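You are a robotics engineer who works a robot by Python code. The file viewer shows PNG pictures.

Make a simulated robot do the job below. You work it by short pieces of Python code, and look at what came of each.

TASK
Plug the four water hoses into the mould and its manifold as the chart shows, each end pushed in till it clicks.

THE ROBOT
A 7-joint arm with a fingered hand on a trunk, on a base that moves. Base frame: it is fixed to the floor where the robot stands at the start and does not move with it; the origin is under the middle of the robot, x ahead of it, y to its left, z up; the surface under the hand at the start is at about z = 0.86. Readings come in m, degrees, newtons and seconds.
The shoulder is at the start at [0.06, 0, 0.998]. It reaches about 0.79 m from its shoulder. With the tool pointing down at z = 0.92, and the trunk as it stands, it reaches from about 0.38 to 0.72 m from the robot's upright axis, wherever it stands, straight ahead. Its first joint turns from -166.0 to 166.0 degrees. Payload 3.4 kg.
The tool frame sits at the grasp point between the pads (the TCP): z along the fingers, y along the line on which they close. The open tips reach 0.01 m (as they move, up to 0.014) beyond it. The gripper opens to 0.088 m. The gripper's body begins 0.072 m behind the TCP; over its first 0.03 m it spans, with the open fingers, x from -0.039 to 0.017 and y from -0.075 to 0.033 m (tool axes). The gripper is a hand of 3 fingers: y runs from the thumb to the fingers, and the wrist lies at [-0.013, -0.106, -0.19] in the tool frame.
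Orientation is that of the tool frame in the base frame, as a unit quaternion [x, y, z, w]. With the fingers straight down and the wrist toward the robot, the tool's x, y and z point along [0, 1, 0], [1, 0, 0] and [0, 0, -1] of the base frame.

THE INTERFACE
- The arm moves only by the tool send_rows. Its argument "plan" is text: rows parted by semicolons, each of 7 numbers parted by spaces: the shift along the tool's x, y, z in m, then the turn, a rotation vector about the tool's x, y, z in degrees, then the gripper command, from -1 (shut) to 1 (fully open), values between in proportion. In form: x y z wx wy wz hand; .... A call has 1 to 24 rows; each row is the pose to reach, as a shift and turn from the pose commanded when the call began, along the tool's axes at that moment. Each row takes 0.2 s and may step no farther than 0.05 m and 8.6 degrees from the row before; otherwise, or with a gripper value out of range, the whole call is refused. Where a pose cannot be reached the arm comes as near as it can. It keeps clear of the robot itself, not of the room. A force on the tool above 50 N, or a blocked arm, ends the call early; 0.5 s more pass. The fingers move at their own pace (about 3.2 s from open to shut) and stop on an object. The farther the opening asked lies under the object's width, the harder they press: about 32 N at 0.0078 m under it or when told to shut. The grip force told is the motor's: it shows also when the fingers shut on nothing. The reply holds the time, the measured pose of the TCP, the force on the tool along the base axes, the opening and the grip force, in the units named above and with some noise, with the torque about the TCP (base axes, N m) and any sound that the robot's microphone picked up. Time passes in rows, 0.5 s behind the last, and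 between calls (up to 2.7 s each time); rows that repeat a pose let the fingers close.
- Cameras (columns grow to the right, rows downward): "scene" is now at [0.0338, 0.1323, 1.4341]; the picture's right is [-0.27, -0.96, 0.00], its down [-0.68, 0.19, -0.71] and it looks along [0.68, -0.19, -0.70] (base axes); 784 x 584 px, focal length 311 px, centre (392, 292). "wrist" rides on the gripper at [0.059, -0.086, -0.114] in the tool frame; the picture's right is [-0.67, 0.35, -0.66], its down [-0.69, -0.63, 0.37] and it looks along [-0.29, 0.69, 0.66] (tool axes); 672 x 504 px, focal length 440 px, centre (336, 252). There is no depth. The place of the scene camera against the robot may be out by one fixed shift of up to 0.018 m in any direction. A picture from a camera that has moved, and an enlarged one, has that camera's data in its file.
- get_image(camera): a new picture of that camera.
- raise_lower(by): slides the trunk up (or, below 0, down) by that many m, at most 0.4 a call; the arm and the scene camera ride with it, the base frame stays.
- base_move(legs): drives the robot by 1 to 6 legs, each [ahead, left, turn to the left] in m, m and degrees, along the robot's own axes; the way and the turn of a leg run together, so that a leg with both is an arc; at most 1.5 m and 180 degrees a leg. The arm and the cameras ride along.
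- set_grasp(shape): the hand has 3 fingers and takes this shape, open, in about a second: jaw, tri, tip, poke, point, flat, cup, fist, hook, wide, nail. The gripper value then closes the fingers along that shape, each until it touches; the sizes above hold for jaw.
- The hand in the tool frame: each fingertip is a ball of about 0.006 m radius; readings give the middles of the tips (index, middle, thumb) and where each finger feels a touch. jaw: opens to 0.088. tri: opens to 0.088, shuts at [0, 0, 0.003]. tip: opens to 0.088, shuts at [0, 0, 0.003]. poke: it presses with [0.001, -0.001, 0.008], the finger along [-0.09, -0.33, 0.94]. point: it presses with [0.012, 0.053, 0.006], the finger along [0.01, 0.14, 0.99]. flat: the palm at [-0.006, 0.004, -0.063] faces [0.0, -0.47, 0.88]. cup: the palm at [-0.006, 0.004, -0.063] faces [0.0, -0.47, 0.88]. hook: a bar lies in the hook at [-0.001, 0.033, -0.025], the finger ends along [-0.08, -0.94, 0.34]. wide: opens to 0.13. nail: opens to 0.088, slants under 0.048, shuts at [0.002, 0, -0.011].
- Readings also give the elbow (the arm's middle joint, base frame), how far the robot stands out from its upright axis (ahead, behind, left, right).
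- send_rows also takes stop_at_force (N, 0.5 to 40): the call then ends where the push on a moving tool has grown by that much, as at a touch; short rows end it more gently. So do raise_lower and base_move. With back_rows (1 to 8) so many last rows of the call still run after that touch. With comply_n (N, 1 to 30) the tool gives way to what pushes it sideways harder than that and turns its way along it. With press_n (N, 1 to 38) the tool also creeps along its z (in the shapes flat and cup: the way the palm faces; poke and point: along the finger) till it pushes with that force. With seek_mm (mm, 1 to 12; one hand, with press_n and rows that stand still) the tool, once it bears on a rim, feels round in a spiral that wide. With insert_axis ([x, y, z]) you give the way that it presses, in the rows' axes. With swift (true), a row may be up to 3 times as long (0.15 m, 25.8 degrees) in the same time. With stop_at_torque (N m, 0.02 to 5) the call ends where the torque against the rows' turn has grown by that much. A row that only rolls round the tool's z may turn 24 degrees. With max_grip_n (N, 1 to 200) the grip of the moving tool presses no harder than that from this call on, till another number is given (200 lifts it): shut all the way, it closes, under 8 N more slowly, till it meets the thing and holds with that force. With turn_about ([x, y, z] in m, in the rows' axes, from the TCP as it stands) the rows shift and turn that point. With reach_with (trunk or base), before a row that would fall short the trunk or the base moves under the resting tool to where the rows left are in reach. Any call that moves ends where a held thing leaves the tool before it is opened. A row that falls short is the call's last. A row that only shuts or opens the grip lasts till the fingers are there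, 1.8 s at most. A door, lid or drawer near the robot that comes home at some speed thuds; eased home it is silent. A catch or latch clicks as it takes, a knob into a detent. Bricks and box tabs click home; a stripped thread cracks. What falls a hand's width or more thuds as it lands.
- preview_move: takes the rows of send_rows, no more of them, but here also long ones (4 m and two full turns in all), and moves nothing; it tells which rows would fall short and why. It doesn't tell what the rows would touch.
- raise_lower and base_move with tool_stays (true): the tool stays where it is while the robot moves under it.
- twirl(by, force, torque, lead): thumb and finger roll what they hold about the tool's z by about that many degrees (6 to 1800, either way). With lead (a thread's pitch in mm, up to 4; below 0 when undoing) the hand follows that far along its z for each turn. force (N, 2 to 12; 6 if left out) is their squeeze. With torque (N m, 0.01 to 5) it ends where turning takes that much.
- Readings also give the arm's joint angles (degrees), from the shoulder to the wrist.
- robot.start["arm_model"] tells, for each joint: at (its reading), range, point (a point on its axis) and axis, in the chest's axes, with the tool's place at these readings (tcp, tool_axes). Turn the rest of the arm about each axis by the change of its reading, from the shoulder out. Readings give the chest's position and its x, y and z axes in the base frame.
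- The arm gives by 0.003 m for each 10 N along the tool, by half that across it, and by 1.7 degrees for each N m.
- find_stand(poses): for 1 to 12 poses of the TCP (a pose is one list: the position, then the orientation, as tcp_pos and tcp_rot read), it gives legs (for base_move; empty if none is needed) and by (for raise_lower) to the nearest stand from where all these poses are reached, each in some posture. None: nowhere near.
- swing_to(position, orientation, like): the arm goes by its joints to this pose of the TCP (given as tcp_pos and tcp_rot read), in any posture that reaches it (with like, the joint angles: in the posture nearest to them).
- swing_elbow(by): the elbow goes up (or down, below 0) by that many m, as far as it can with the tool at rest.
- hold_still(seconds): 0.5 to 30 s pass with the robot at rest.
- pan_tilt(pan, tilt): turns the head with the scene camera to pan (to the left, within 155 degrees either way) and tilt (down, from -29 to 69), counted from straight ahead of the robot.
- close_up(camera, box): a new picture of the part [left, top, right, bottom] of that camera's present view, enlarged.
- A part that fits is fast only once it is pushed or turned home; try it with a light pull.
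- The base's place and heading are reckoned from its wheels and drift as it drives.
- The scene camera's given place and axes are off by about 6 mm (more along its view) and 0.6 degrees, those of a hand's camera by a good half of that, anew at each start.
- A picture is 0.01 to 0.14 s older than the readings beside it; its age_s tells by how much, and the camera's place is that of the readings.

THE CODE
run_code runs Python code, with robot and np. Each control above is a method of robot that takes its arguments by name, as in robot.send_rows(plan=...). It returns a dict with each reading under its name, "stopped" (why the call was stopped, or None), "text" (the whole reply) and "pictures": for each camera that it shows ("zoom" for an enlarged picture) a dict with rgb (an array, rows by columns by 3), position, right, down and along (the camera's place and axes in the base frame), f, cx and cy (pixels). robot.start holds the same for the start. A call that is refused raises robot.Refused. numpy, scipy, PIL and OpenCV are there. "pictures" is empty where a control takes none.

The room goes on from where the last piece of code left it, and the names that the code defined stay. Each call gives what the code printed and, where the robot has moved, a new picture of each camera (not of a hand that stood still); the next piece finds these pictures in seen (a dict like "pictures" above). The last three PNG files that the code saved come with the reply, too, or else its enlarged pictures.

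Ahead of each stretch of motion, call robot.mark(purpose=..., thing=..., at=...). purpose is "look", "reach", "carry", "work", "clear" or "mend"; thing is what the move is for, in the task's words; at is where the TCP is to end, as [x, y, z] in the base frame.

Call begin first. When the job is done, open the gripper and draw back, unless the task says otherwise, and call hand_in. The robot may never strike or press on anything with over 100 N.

Request:
begin()

```text
The code runs in /workdir/runs/start0.
time: 0.0
tcp_pos: [0.2834, -0.2125, 1.285]
tcp_rot: [0.706, 0.708, 0.0, -0.001]
force: [0.5, 1.2, 1.3]
wrist_torque: [0.0, 0.0, 0.01]
gripper_width: 0.0876
grip_force: 0.1
shape: jaw
fingertips: [[0.0043, 0.0485, 0.0019], [-0.0091, 0.0504, 0.0029], [-0.0005, -0.0495, 0.0017]]
joint angles: [44.8, -1.3, -16.7, 53.8, 32.9, 105.1, -46.5]
elbow: [0.07, -0.0266, 1.2594]
trunk travel left (down, up): [-0.471, 0.119]
robot x, y, heading: [0.001, 0.0023, 0.0]
stands out: [0.347, 0.245, 0.239, 0.275]
chest position: [-0.001, 0.0006, 0.9975]
chest axes: [[1.0, 0.0, 0.0007], [0.0, 1.0, -0.0002], [-0.0007, 0.0002, 1.0]]
head pan, tilt: [-15.4, 44.8]
at 0 s; pictures: scene, wrist
```

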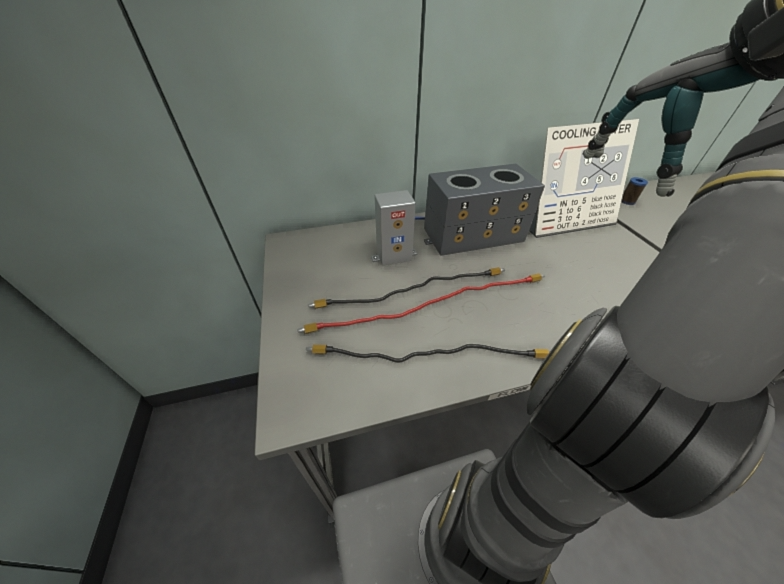

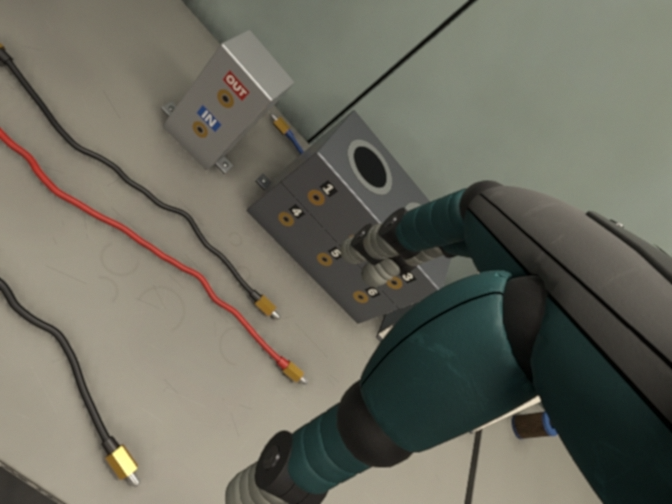

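```python
from PIL import Image
import json
print(robot.start.keys())
print(robot.start['arm_model'])
for k,v in robot.start['pictures'].items():
    print(k,{a:b for a,b in v.items() if a!='rgb'})
def save(p,name):
    Image.fromarray(np.asarray(p['rgb']).astype(np.uint8)).save(name)
r=robot.close_up(camera='scene',box=[520,110,660,245]); save(r['pictures']['zoom'],'a.png')
print({a:b for a,b in r['pictures']['zoom'].items() if a!='rgb'}, r['pictures']['zoom']['rgb'].shape)
r=robot.close_up(camera='scene',box=[360,150,550,280]); save(r['pictures']['zoom'],'b.png')
r=robot.close_up(camera='scene',box=[280,220,580,400]); save(r['pictures']['zoom'],'c.png')
```

```text
dict_keys(['stopped', 'text', 'time', 'tcp_pos', 'tcp_rot', 'force', 'wrist_torque', 'gripper_width', 'grip_force', 'shape', 'fingertips', 'joint angles', 'elbow', 'trunk travel left (down, up)', 'robot x, y, heading', 'stands out', 'chest position', 'chest axes', 'head pan, tilt', 'pictures', 'arm_model'])
{'at': [44.85, -1.3, -16.71, 53.83, 32.85, 105.05, -46.48], 'range': [[-164.0, 164.0], [-84.0, 118.0], [-147.0, 147.0], [2.0, 147.0], [-164.0, 164.0], [-115.0, 115.0], [-172.0, 172.0]], 'point': [[0.0606, -0.0002, -0.1532], [0.0607, -0.0002, 0.0003], [0.0595, 0.001, 0.0784], [0.073, -0.0262, 0.2614], [0.1003, -0.0776, 0.3489], [0.1795, -0.2256, 0.4772], [0.2216, -0.2256, 0.4212]], 'axis': [[-0.0007, 0.0002, -1.0], [0.7052, 0.709, -0.0003], [-0.0154, 0.0158, 0.9998], [0.8793, 0.4763, 0.006], [0.3753, -0.7004, 0.6072], [0.5795, 0.6885, 0.4361], [0.6011, 0.0002, -0.7991]], 'slides': [False, False, False, False, False, False, False], 'tcp': [0.2853, -0.2129, 0.2873], 'tool_axes': [[0.0, 1.0, 0.0002], [1.0, 0.0, -0.0008], [-0.0008, 0.0002, -1.0]]}
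scene {'position': array([0.0338, 0.1323, 1.4341]), 'right': array([-0.2652, -0.9642,  0.    ]), 'down': array([-0.6795,  0.1868, -0.7095]), 'along': array([ 0.6841, -0.1882, -0.7047]), 'f': 311.2, 'cx': 392.0, 'cy': 292.0, 'age_s': 0.04}
wrist {'position': array([ 0.1978, -0.1519,  1.3982]), 'right': array([ 0.3487, -0.6699,  0.6554]), 'down': array([-0.6297, -0.6854, -0.3656]), 'along': array([ 0.6942, -0.2852, -0.6608]), 'f': 439.8, 'cx': 336.0, 'cy': 252.0, 'age_s': 0.037}
{'position': array([0.0338, 0.1323, 1.4341]), 'right': array([-0.2652, -0.9642,  0.    ]), 'down': array([-0.6795,  0.1868, -0.7095]), 'along': array([ 0.6841, -0.1882, -0.7047]), 'f': 1346.4, 'cx': -464.5, 'cy': 787.3, 'age_s': 0.04} (584, 784, 3)
at 0 s; pictures: a.png, b.png, c.png
```

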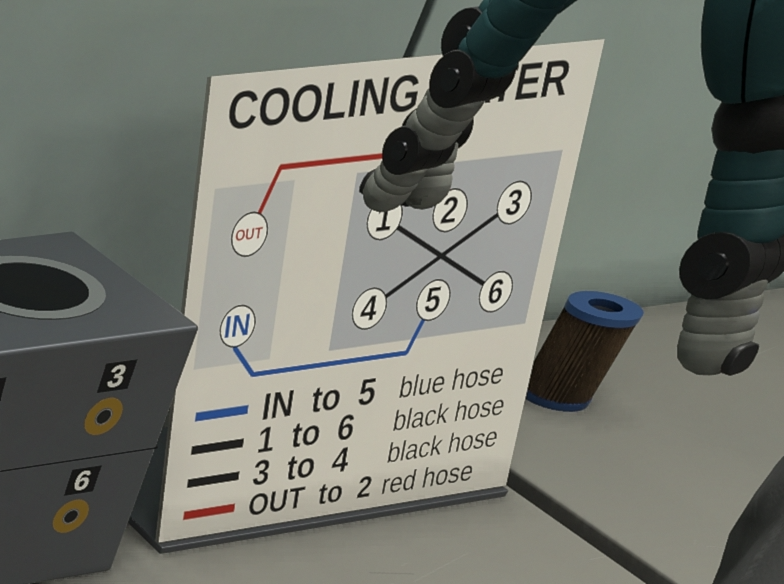

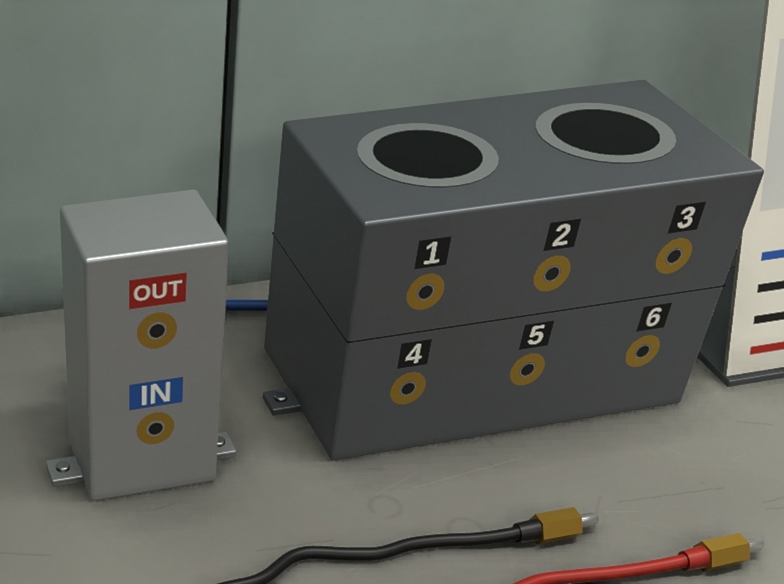

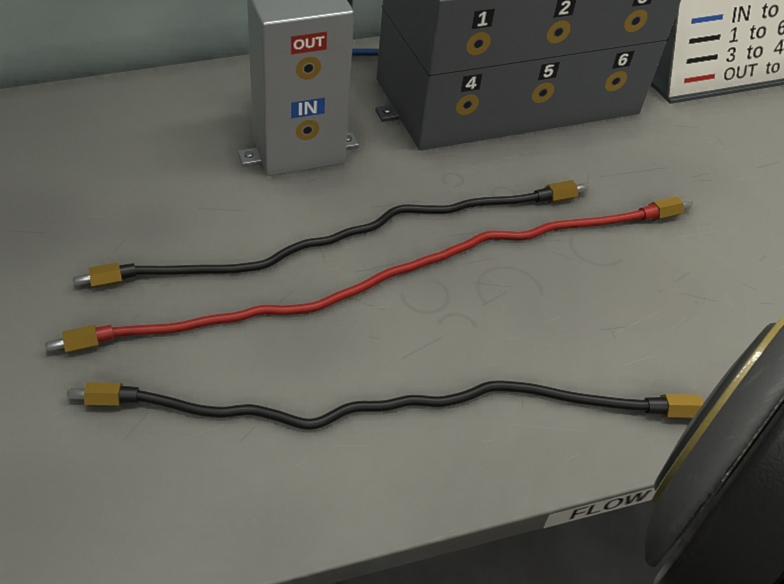

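```python
from scipy.spatial.transform import Rotation as Rot
import cv2
def cam(p): return {a:b for a,b in p.items() if a!='rgb'}
def ray(p,u,v):
    d=np.array(p['along'])+np.array(p['right'])*(u-p['cx'])/p['f']+np.array(p['down'])*(v-p['cy'])/p['f']
    return np.array(p['position']),d/np.linalg.norm(d)
def onz(p,u,v,z):
    o,d=ray(p,u,v); return o+d*(z-o[2])/d[2]
def proj(p,X):
    X=np.asarray(X,float)-np.array(p['position'])
    z=X@np.array(p['along'])
    return np.stack([p['cx']+p['f']*(X@np.array(p['right']))/z, p['cy']+p['f']*(X@np.array(p['down']))/z],-1)
def tri(obs):
    A=np.zeros((3,3));b=np.zeros(3)
    rs=[ray(*o) for o in obs]
    for o,d in rs:
        M=np.eye(3)-np.outer(d,d);A+=M;b+=M@o
    X=np.linalg.solve(A,b)
    return X,[float(np.linalg.norm(np.cross(X-o,d))) for o,d in rs]
def zoom(c,box,name=None):
    p=robot.close_up(camera=c,box=[float(x) for x in box])['pictures']['zoom']
    if name: save(p,name)
    return p
np.set_printoptions(precision=4,suppress=True)
S0=robot.start['pictures']['scene'];W0=robot.start['pictures']['wrist']
w1=zoom('wrist',[70,420,182,504],'a.png')
w2=zoom('wrist',[220,280,360,400],'b.png')
w3=zoom('wrist',[150,50,340,200],'c.png')
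```

```text
at 0 s; pictures: a.png, b.png, c.png
```

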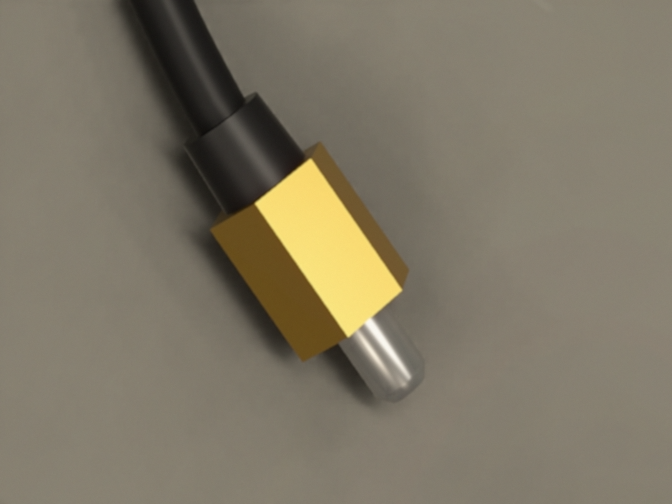

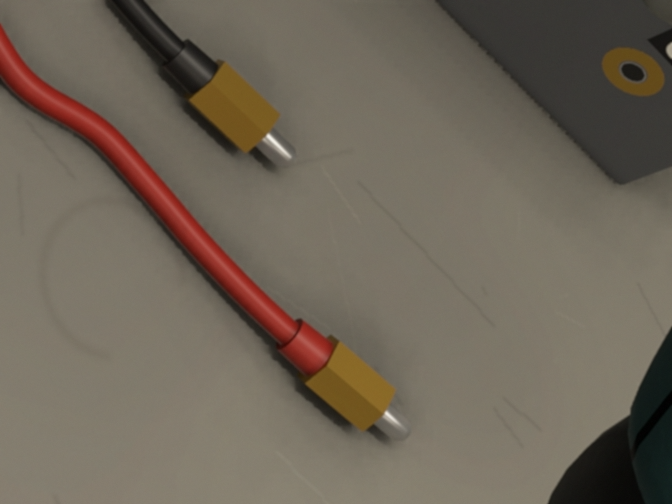

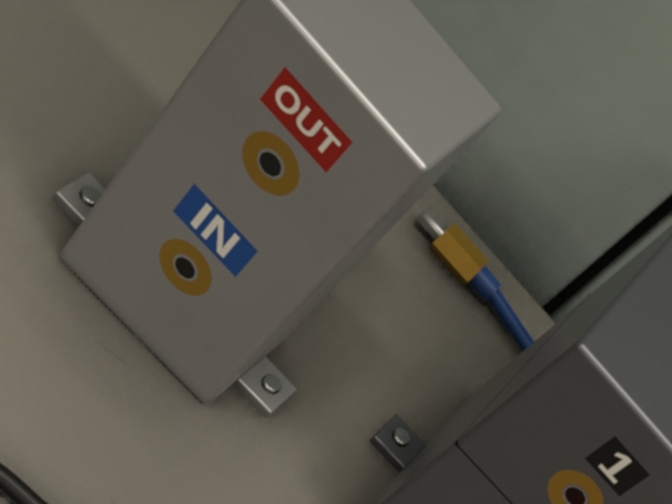

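```python
s1=zoom('scene',[360,150,550,280])
w4=zoom('wrist',[230,160,430,330],'a.png')
def ringcenters(p,minarea=150):
    im=np.asarray(p['rgb']).astype(np.uint8)
    hsv=cv2.cvtColor(im,cv2.COLOR_RGB2HSV)
    m=((hsv[...,0]>12)&(hsv[...,0]<30)&(hsv[...,1]>120)&(hsv[...,2]>50)).astype(np.uint8)
    cs,h=cv2.findContours(m,cv2.RETR_EXTERNAL,cv2.CHAIN_APPROX_NONE)
    out=[]
    for c in cs:
        if cv2.contourArea(c)>minarea and len(c)>=5:
            e=cv2.fitEllipse(c); out.append((np.round(e[0],1),np.round(e[1],1),round(e[2]),round(cv2.contourArea(c)/(np.pi*e[1][0]*e[1][1]/4),3)))
    return out
for p in (s1,w3,w4):
    print(); 
    for o in ringcenters(p): print(o)
```

```text
(array([724.6, 550.5]), array([31.5, 52.7]), 81, 0.831)
(array([558.9, 523.8]), array([30.9, 49.1]), 84, 0.885)
(array([154.9, 427.8]), array([28.5, 37.1]), 64, 0.998)
(array([407.4, 387.8]), array([26. , 37.3]), 54, 0.998)
(array([526.8, 368.8]), array([24.5, 37.5]), 52, 0.997)
(array([642.1, 350.6]), array([23.1, 37.4]), 50, 0.999)
(array([156.5, 330. ]), array([32.5, 39.8]), 60, 0.999)
(array([425. , 291.3]), array([29.4, 40.7]), 49, 0.999)
(array([551.5, 273. ]), array([27.3, 40.9]), 47, 0.998)
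(array([673.4, 255.4]), array([25.2, 41.2]), 47, 0.998)

(array([573.4, 489.7]), array([36.2, 54.4]), 104, 0.662)
(array([185. , 266.9]), array([40.5, 62.4]), 141, 1.0)
(array([459.7, 252.3]), array([35.6, 62.5]), 139, 0.893)
(array([270.4, 163. ]), array([47.6, 68.7]), 145, 1.0)

(array([144.9, 431.7]), array([43.8, 66.7]), 134, 0.904)
(array([426.6, 405.7]), array([29.7, 45.3]), 116, 0.998)
(array([527.9, 364.6]), array([33.7, 44. ]), 98, 0.972)
(array([319.8, 294.3]), array([32. , 46.8]), 121, 0.999)
(array([205.5, 175. ]), array([34.2, 48.7]), 129, 0.999)
(array([295. , 111.1]), array([40. , 52.7]), 128, 0.999)
at 0 s; pictures: a.png
```

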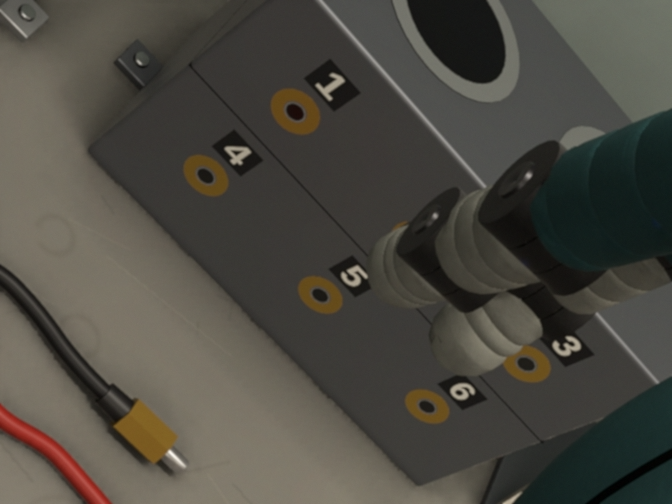

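```python
obs={'IN':[(s1,154.9,427.8),(w3,185,266.9)],'OUT':[(s1,156.5,330),(w3,270.4,163)],
'4':[(s1,407.4,387.8),(w4,205.5,175)],'5':[(s1,526.8,368.8),(w4,319.8,294.3)],'6':[(s1,642.1,350.6),(w4,426.6,405.7)],
'1':[(s1,425,291.3),(w4,295,111.1)],'3':[(s1,673.4,255.4),(w4,526,363)],
'mbl':[(s1,333,459),(w4,89,150)],'mbr':[(s1,680,403),(w4,419,485)],'mtl':[(s1,365,223),(w3,582,347)],
'Mbl':[(s1,90,499),(w3,61,257)],'Mbr':[(s1,215,480),(w3,205,402)],'Mtr':[(s1,227,240),(w3,425,168)],'Mtr_back':[(s1,197,190),(w3,501,108)],
'b1':[(s1,559,524),(w2,234,107)],'r1':[(s1,725,551),(w2,351,384)]}
for k,o in obs.items(): print(k,*tri(o))
for k in ['mbl','mbr','Mbl','Mbr']:
    print(k,[onz(*o,0.86) for o in obs[k]])
print('blue',onz(w3,460,252,0.87),onz(w3,420,217,0.87),onz(w3,530,346,0.865))
print('blue s',onz(s1,228,305,0.865),onz(s1,266,305,0.865))
print('table back',onz(w3,436,186,0.86),onz(w3,552,320,0.86),onz(s1,0,317,0.86),onz(s1,268,279,0.86))
print('mould back bottom',onz(s1,265,355,0.86))
print('table',[onz(S0,*q,0.86) for q in [(265,234),(255,455),(530,384),(620,220),(660,250)]])
for n,q in dict(b1L=(319,304),rL=(309,328),b2L=(319,349),b2R=(542,353),rR=(536,278),b1R=(496,271)).items(): print(n,onz(S0,*q,0.87))
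print(onz(w1,310,252,0.87),onz(w1,405,395,0.87),onz(w1,222,118,0.87))
```

```text
IN [ 0.7094 -0.0741  0.898 ] [0.008321796597766315, 0.00832179659776611]
OUT [ 0.7115 -0.0741  0.9742] [0.007932602348828038, 0.007932602348828078]
4 [ 0.7061 -0.2609  0.8977] [0.009423494476531255, 0.00942349447653131]
5 [ 0.7033 -0.3537  0.8987] [0.010064165223117642, 0.0100641652231178]
6 [ 0.6991 -0.4452  0.9008] [0.010622176840494857, 0.010622176840494954]
1 [ 0.7103 -0.2625  0.9724] [0.009083603036616516, 0.009083603036616374]
3 [ 0.7057 -0.4499  0.9733] [0.010392015016974692, 0.010392015016974874]
mbl [ 0.7064 -0.2106  0.8447] [0.008973667252375485, 0.008973667252375276]
mbr [ 0.6984 -0.495   0.8463] [0.01015725334686559, 0.010157253346865612]
mtl [ 0.719  -0.2147  1.0244] [0.008638838782268137, 0.008638838782268106]
Mbl [ 0.7135 -0.0285  0.8409] [0.008961637757927764, 0.008961637757927892]
Mbr [ 0.7078 -0.1196  0.8441] [0.008164869537980478, 0.008164869537980277]
Mtr [ 0.7154 -0.1199  1.0286] [0.00806913268684355, 0.008069132686843181]
Mtr_back [ 0.7867 -0.1221  1.0274] [0.007220425252309844, 0.007220425252309496]
b1 [ 0.5782 -0.3209  0.8645] [0.009587237558398616, 0.009587237558398933]
r1 [ 0.521  -0.4089  0.8702] [0.009604062852747036, 0.00960406285274706]
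mbl [array([ 0.7011, -0.2012,  0.86  ]), array([ 0.6816, -0.2118,  0.86  ])]
mbr [array([ 0.6952, -0.4799,  0.86  ]), array([ 0.6746, -0.4887,  0.86  ])]
Mbl [array([ 0.7041, -0.0218,  0.86  ]), array([ 0.6849, -0.0371,  0.86  ])]
Mbr [array([ 0.7009, -0.112 ,  0.86  ]), array([ 0.6833, -0.1237,  0.86  ])]
blue [ 0.8899 -0.1559  0.87  ] [ 0.8846 -0.1277  0.87  ] [ 0.8851 -0.22    0.865 ]
blue s [ 0.9097 -0.1909  0.865 ] [ 0.9013 -0.2211  0.865 ]
table back [ 0.9285 -0.1206  0.86  ] [ 0.9242 -0.2206  0.86  ] [ 0.9496 -0.0069  0.86  ] [ 0.9477 -0.2399  0.86  ]
mould back bottom [ 0.8394 -0.1986  0.86  ]
table [array([0.9554, 0.3033, 0.86  ]), array([0.2711, 0.3105, 0.86  ]), array([ 0.2633, -0.2196,  0.86  ]), array([ 0.721 , -0.8637,  0.86  ]), array([ 0.5499, -0.8517,  0.86  ])]
b1L [0.5887 0.1671 0.87  ]
rL [0.5186 0.1972 0.87  ]
b2L [0.4541 0.1811 0.87  ]
b2R [ 0.3166 -0.2797  0.87  ]
rR [ 0.5301 -0.4066  0.87  ]
b1R [ 0.5846 -0.3169  0.87  ]
[ 0.3001 -0.2827  0.87  ] [ 0.2905 -0.3113  0.87  ] [ 0.3091 -0.2563  0.87  ]
at 0 s; pictures: none, as the robot has not moved
```

```python
for n,q in dict(corner=(151,405),backwall=(257,385),leftwall=(100,575),leg=(333,520)).items(): print(n,onz(S0,*q,0.0))
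z1=zoom('scene',[240,370,540,584],'a.png')
z2=zoom('scene',[590,130,730,260],'b.png')
z3=zoom('wrist',[430,340,650,504],'c.png')
q0=[0.7071,0.7071,0,0]
print(robot.find_stand(poses=[[0.89,-0.156,0.872]+q0]))
```

```text
corner [0.9916 1.0657 0.    ]
backwall [0.9663 0.5795 0.    ]
leftwall [0.3685 1.074  0.    ]
leg [0.3108 0.2863 0.    ]
{'stopped': None, 'text': 'legs: [[0.3, -0.15, 0.0], [0.0, 0.0, 15.0]]\nby: -0.1', 'legs': [[0.3, -0.15, 0.0], [0.0, 0.0, 15.0]], 'by': -0.1, 'pictures': {}}
at 0 s; pictures: scene, wrist, a.png, b.png, c.png
```

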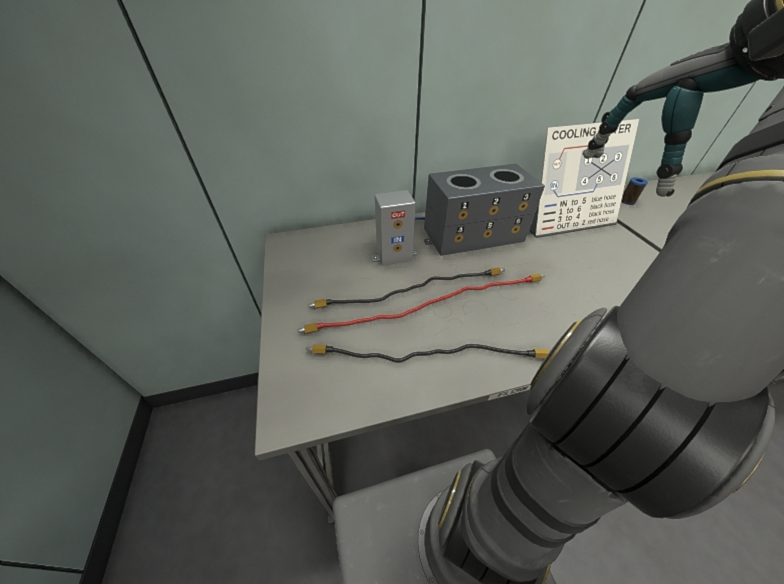

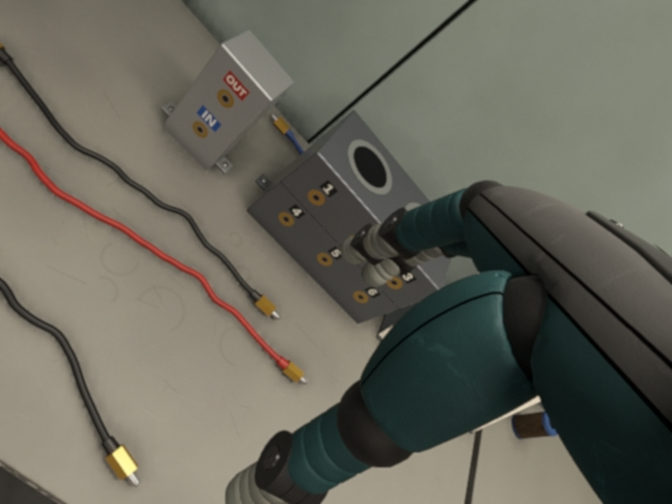

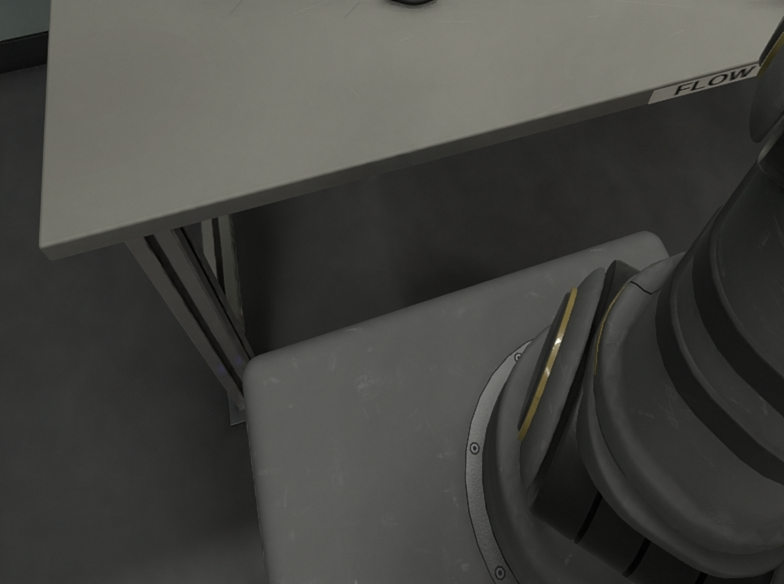

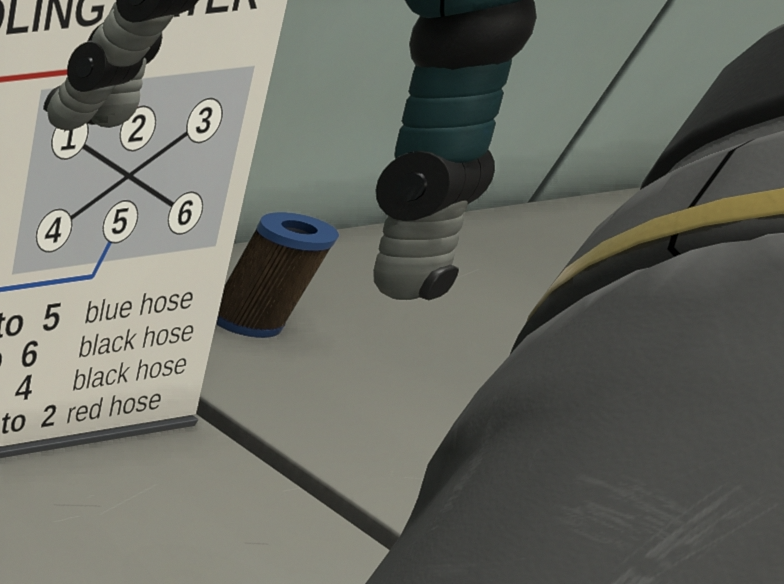

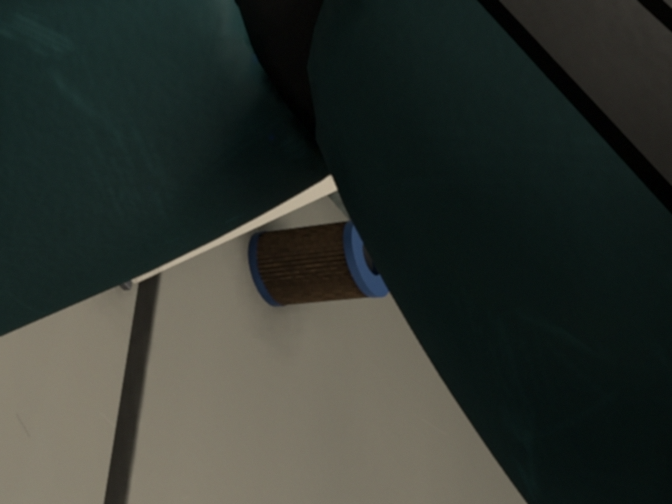

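```python
for z in (0.844,0.8,0.75,0.5,0.3): print(z,onz(z1,244,358,z),onz(z1,660,229,z),onz(z1,467,470,z))
robot.mark(purpose='look',thing='the aisle beside the table, the way to the blue hose',at=[0.2834,-0.2125,1.285])
r=robot.pan_tilt(pan=60,tilt=58)
print(r['text'])
```

```text
0.844 [0.1773 0.191  0.844 ] [ 0.1771 -0.0936  0.844 ] [0.0891 0.0757 0.844 ]
0.8 [0.188  0.1954 0.8   ] [ 0.1877 -0.1104  0.8   ] [0.0932 0.0715 0.8   ]
0.75 [0.2002 0.2004 0.75  ] [ 0.1999 -0.1296  0.75  ] [0.0979 0.0667 0.75  ]
0.5 [0.261  0.2253 0.5   ] [ 0.2606 -0.2253  0.5   ] [0.1213 0.0427 0.5   ]
0.3 [0.3097 0.2452 0.3   ] [ 0.3091 -0.3018  0.3   ] [0.1401 0.0235 0.3   ]
time: 1.9
tcp_pos: [0.2835, -0.2124, 1.2849]
tcp_rot: [0.706, 0.708, 0.0, 0.0]
force: [0.6, 0.0, -0.2]
wrist_torque: [0.03, 0.0, 0.01]
gripper_width: 0.0877
grip_force: 0.0
shape: jaw
fingertips: [[0.0043, 0.0485, 0.0019], [-0.0091, 0.0504, 0.0029], [-0.0005, -0.0495, 0.0017]]
joint angles: [44.8, -1.4, -16.7, 54.0, 32.8, 105.0, -46.5]
elbow: [0.07, -0.0266, 1.2594]
trunk travel left (down, up): [-0.471, 0.119]
robot x, y, heading: [0.001, 0.0023, 0.0]
stands out: [0.347, 0.245, 0.27, 0.275]
chest position: [-0.001, 0.0007, 0.9975]
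chest axes: [[1.0, 0.0, 0.0007], [0.0, 1.0, -0.0003], [-0.0007, 0.0003, 1.0]]
head pan, tilt: [60.0, 58.1]
at 2 s; pictures: scene, wrist
```

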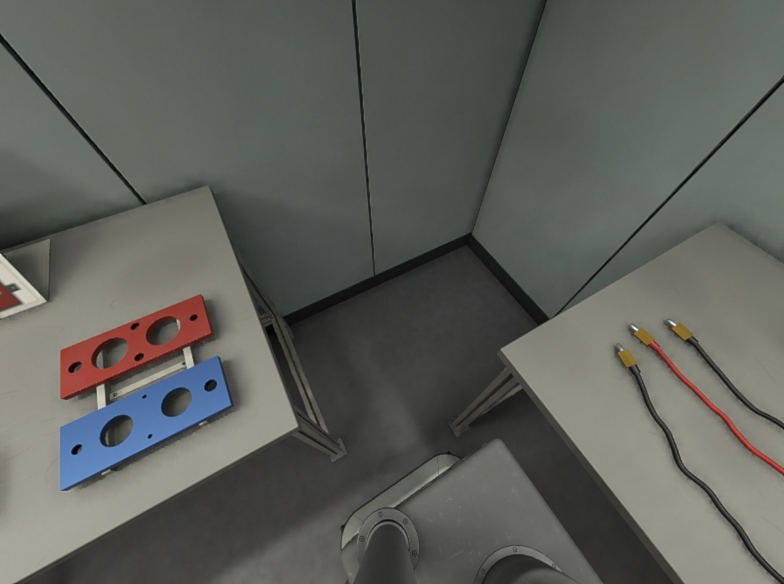

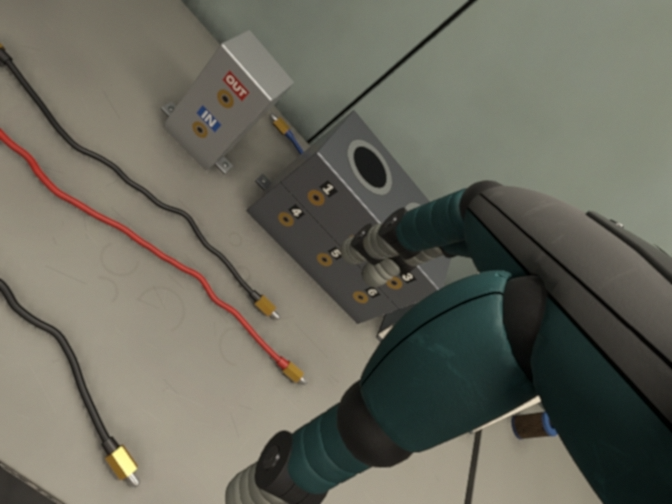

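```python
S1=seen['scene'];print(cam(S1))
for n,q in dict(c2=(297,428),c2b=(208,186),c1=(498,351),c1b=(718,223)).items(): print(n,onz(S1,*q,0.86))
for n,q in dict(l2=(338,450),l1=(458,428),corner=(470,245)).items(): print(n,onz(S1,*q,0.))
print('deck corner',*tri([(S1,499,437),(z1,244,358)]))
print('table corner',*tri([(S1,498,351),(S0,255,455)]))
for z in (0.844,0.8):print(onz(S1,388,540,z),onz(S1,499,437,z))
z4=zoom('scene',[320,400,620,584],'a.png')
z5=zoom('scene',[590,295,730,395],'b.png')
```

```text
{'position': array([-0.0203,  0.2289,  1.4132]), 'right': array([ 0.8663, -0.4994,  0.0008]), 'down': array([-0.4236, -0.7355, -0.5288]), 'along': array([ 0.2646,  0.4578, -0.8488]), 'f': 311.2, 'cx': 392.0, 'cy': 292.0, 'age_s': 0.019}
c2 [-0.115   0.3768  0.86  ]
c2b [-0.1057  1.0586  0.86  ]
c1 [0.2592 0.3153 0.86  ]
c1b [0.9382 0.3029 0.86  ]
l2 [-0.1478  0.4452  0.    ]
l1 [0.3242 0.2688 0.    ]
corner [0.9829 1.0446 0.    ]
deck corner [0.1918 0.1967 0.7804] [0.0011636771416502494, 0.001163677141650345]
table corner [0.2912 0.326  0.8035] [0.0034572903103436744, 0.0034572903103437793]
[-0.058   0.1743  0.844 ] [0.1695 0.1995 0.844 ]
[-0.0609  0.17    0.8   ] [0.1842 0.1972 0.8   ]
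at 2 s; pictures: a.png, b.png
```

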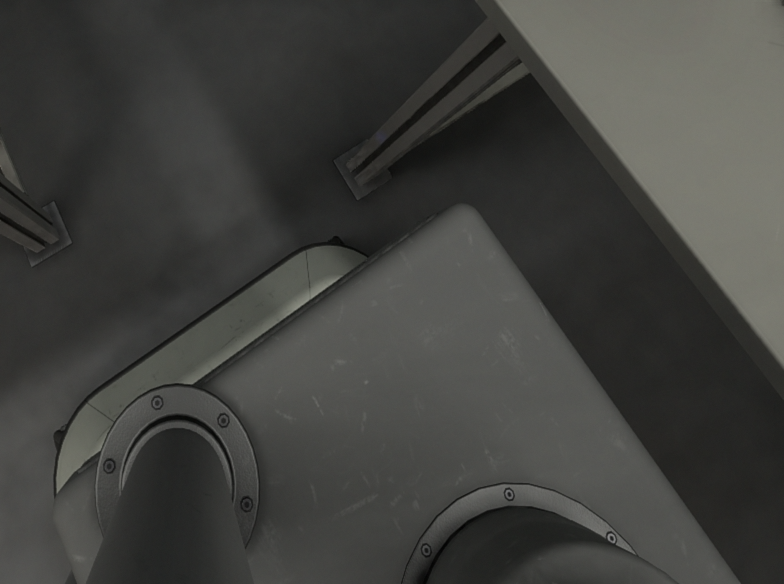

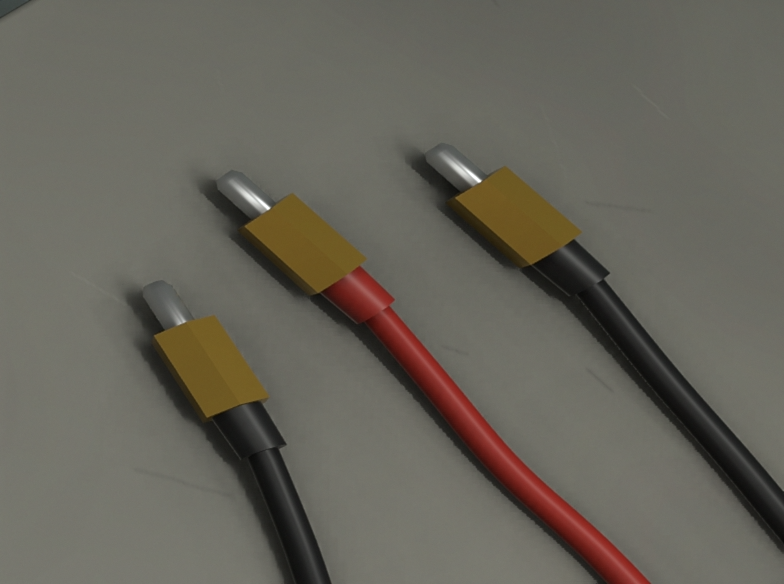

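```python
z6=zoom('scene',[200,250,400,470],'a.png')
print('front edge by wrist',onz(W0,0,459,0.86),onz(W0,50,503,0.86))
robot.mark(purpose='look',thing='the floor to the right and the hand, before fetching the blue hose',at=[0.2834,-0.2125,1.285])
r=robot.pan_tilt(pan=-60,tilt=27)
S2=robot.get_image(camera='scene')['pictures']['scene'];print(cam(S2))
```

```text
front edge by wrist [ 0.2508 -0.1906  0.86  ] [ 0.2427 -0.2519  0.86  ]
{'position': array([-0.0046,  0.0607,  1.4671]), 'right': array([-0.8658, -0.5004, -0.0005]), 'down': array([-0.2268,  0.3934, -0.891 ]), 'along': array([ 0.4461, -0.7712, -0.4541]), 'f': 311.2, 'cx': 392.0, 'cy': 292.0, 'age_s': 0.05}
at 4 s; pictures: scene, wrist, a.png
```

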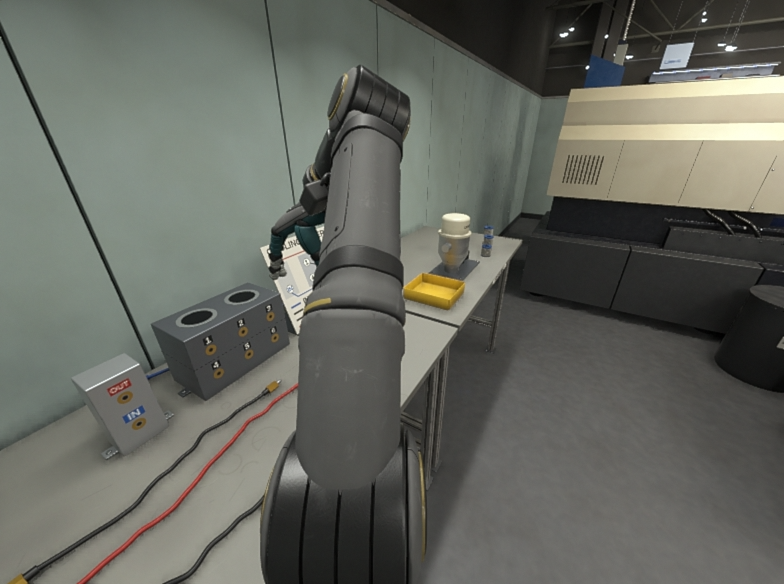

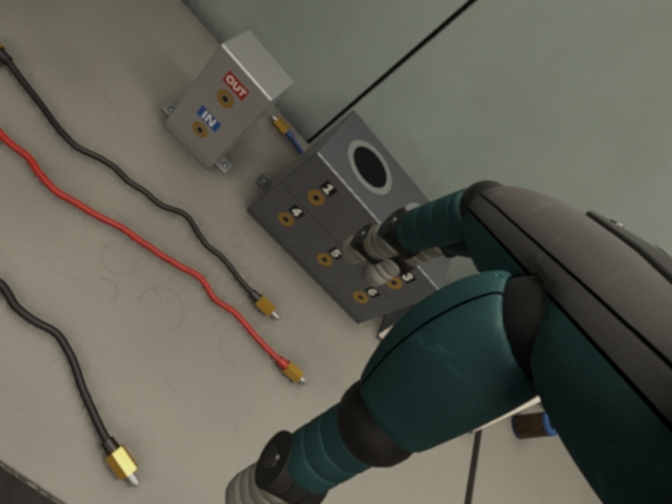

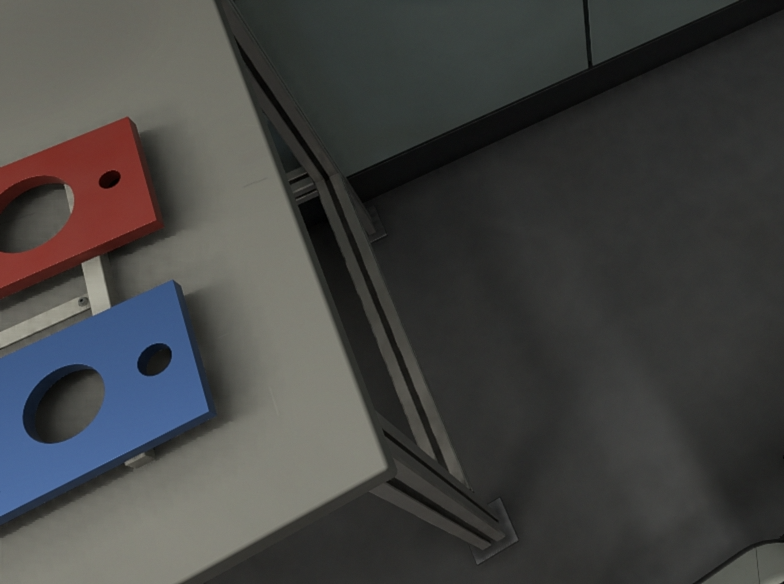

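```python
z7=zoom('scene',[220,50,480,290],'a.png')
z8=zoom('scene',[385,230,545,450],'b.png')
s2=zoom('scene',[60,270,310,470],'c.png')
for o in ringcenters(s2,60): print(o)
AM=robot.start['arm_model']
JP=np.array(AM['point']);JA=np.array(AM['axis']);JA/=np.linalg.norm(JA,axis=1)[:,None];J0=np.array(AM['at']);JR=np.array(AM['range'])
def fk(q,chest=np.zeros(3),Rc=np.eye(3)):
    R=np.eye(3);t=np.zeros(3);pts=[];axs=[]
    for i in range(7):
        pts.append(R@JP[i]+t);axs.append(R@JA[i])
        Ri=Rot.from_rotvec(JA[i]*np.radians(q[i]-J0[i])).as_matrix()
        t=R@(JP[i]-Ri@JP[i])+t;R=R@Ri
    p=R@np.array(AM['tcp'])+t;Rt=R@np.array(AM['tool_axes']).T
    return Rc@p+chest,Rc@Rt,np.array(pts)@Rc.T+chest,np.array(axs)@Rc.T
p,Rt,pts,axs=fk(r['joint angles'],np.array(r['chest position']))
print(p,pts)
print(proj(S2,pts)); print((pts-S2['position'])@S2['along'])
print(proj(z7,pts),proj(z7,W0['position']),z7['f'])
print(np.linalg.norm(pts[3]-pts[1]),np.linalg.norm(pts[5]-pts[3]))
for q4 in (2,5,10,20,30):
    q=J0.copy();q[3]=q4;P=fk(q)[2];print(q4,np.linalg.norm(P[5]-P[1]))
```

```text
(array([257.2, 448.6]), array([26.2, 45.6]), 56, 0.999)
(array([216.5, 372.3]), array([29.6, 48.4]), 61, 0.998)
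(array([647.6, 339.6]), array([22.5, 39.3]), 55, 0.901)
(array([490.3, 301.6]), array([21.4, 32. ]), 45, 0.996)
(array([578.9, 245.7]), array([18.8, 27.6]), 37, 0.996)
(array([467.3, 232.5]), array([24.3, 33.2]), 47, 0.997)
(array([654.5, 198. ]), array([16.7, 24.4]), 32, 0.995)
(array([561.5, 180. ]), array([20.9, 28.7]), 39, 0.994)
(array([641.2, 135.5]), array([18.5, 25. ]), 29, 0.996)
(array([770.1,  99.5]), array([10.2, 40.7]), 68, 0.823)
[ 0.2842 -0.212   1.2845] [[ 0.0596  0.0004  0.8443]
 [ 0.0597  0.0004  0.9978]
 [ 0.0584  0.0017  1.0759]
 [ 0.0717 -0.0253  1.2589]
 [ 0.0991 -0.0768  1.3464]
 [ 0.1785 -0.2248  1.4745]
 [ 0.2205 -0.2248  1.4184]]
[[370.1796 741.1494]
 [364.7309 702.0169]
 [361.2515 677.2735]
 [355.3584 506.5484]
 [360.564  337.0549]
 [375.7331 124.7925]
 [344.749  183.0068]]
[0.358  0.2883 0.2513 0.1949 0.2071 0.2985 0.3427]
[[ 441.0934 1682.042 ]
 [ 427.8324 1586.8011]
 [ 419.3643 1526.5805]
 [ 405.0214 1111.0689]
 [ 417.691   698.5548]
 [ 454.6095  181.9496]
 [ 379.2004  323.6317]] [311.6548 408.1245] 757.4
0.2626794621517797 0.3125256076720408
2 0.5721923181595424
5 0.5735309560183974
10 0.5748948294444892
20 0.57436371998087
30 0.5694944383327938
at 4 s; pictures: a.png, b.png, c.png
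```

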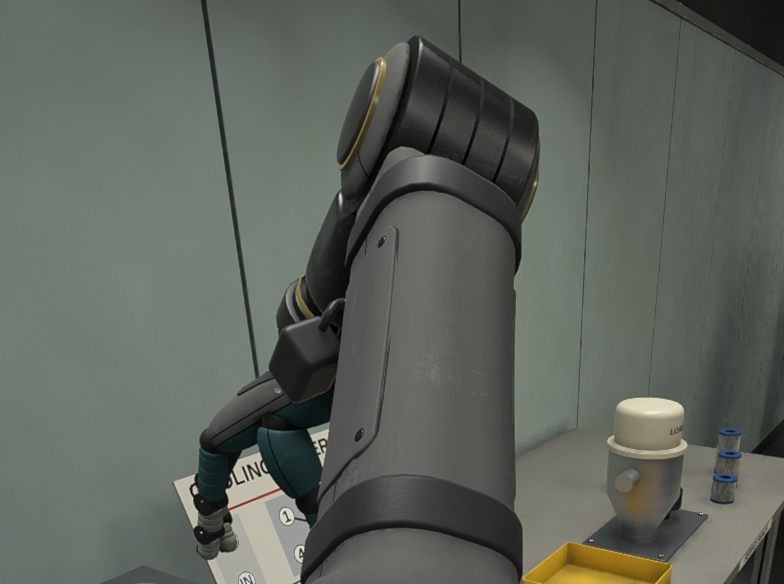

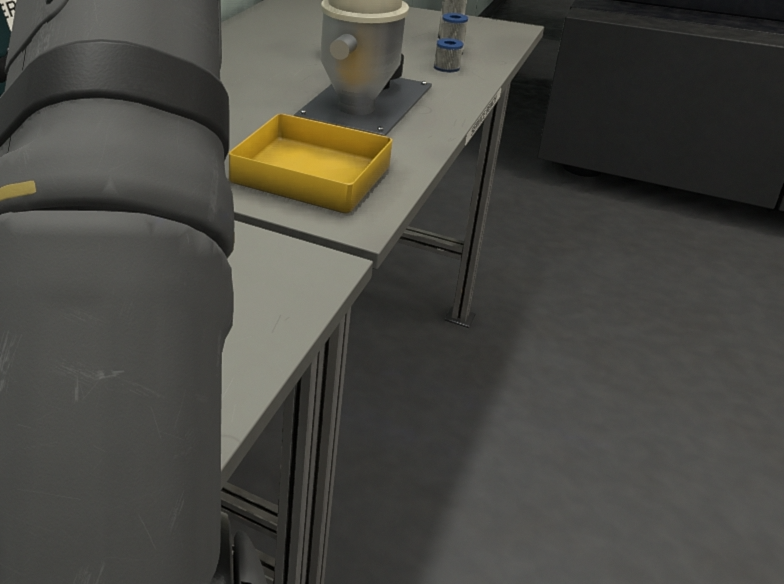

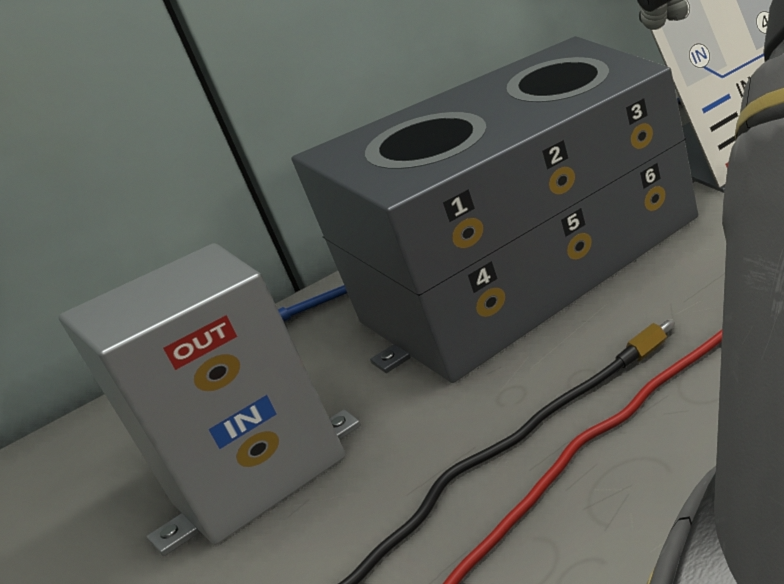

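```python
from PIL import ImageDraw
def crops(items,name,half=16,sc=8,cols=4,gain=1.0):
    n=len(items);w=2*half*sc
    im=Image.new('RGB',(w*min(cols,n),w*((n+cols-1)//cols)))
    for i,(p,u,v) in enumerate(items):
        a=np.clip(np.asarray(p['rgb']).astype(np.float32)*gain,0,255).astype(np.uint8)
        M=np.array([[sc,0,w/2-u*sc],[0,sc,w/2-v*sc]],float)
        c=Image.fromarray(cv2.warpAffine(a,M,(w,w),flags=cv2.INTER_CUBIC))
        d=ImageDraw.Draw(c)
        for s in(-1,1):
            d.line([(w/2+s*6,w/2),(w/2+s*20,w/2)],fill=(0,255,0));d.line([(w/2,w/2+s*6),(w/2,w/2+s*20)],fill=(0,255,0))
        d.text((2,2),f'{i}: {u:.1f},{v:.1f}',fill=(255,255,0))
        im.paste(c,((i%cols)*w,(i//cols)*w))
    im.save(name)
R0=Rot.from_quat(robot.start['tcp_rot']).as_matrix();tips=np.array(robot.start['fingertips'])@R0.T+robot.start['tcp_pos']
crops([(S0,255,455),(S1,498,351),(S0,265,234),(S1,718,223),(S0,151,405),(S1,470,245),(S0,146,397),(S1,471,234),(S0,257,374),(S1,551,318),(S0,307,350),(S0,299,330)],'a.png',gain=1.8)
crops([(S0,*proj(S0,t)) for t in tips]+[(S2,*proj(S2,tips[0]))],'b.png',gain=1.5)
crops([(W0,*proj(W0,t)) for t in tips],'c.png',half=40,sc=4)
```

```text
at 4 s; pictures: a.png, b.png, c.png
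```

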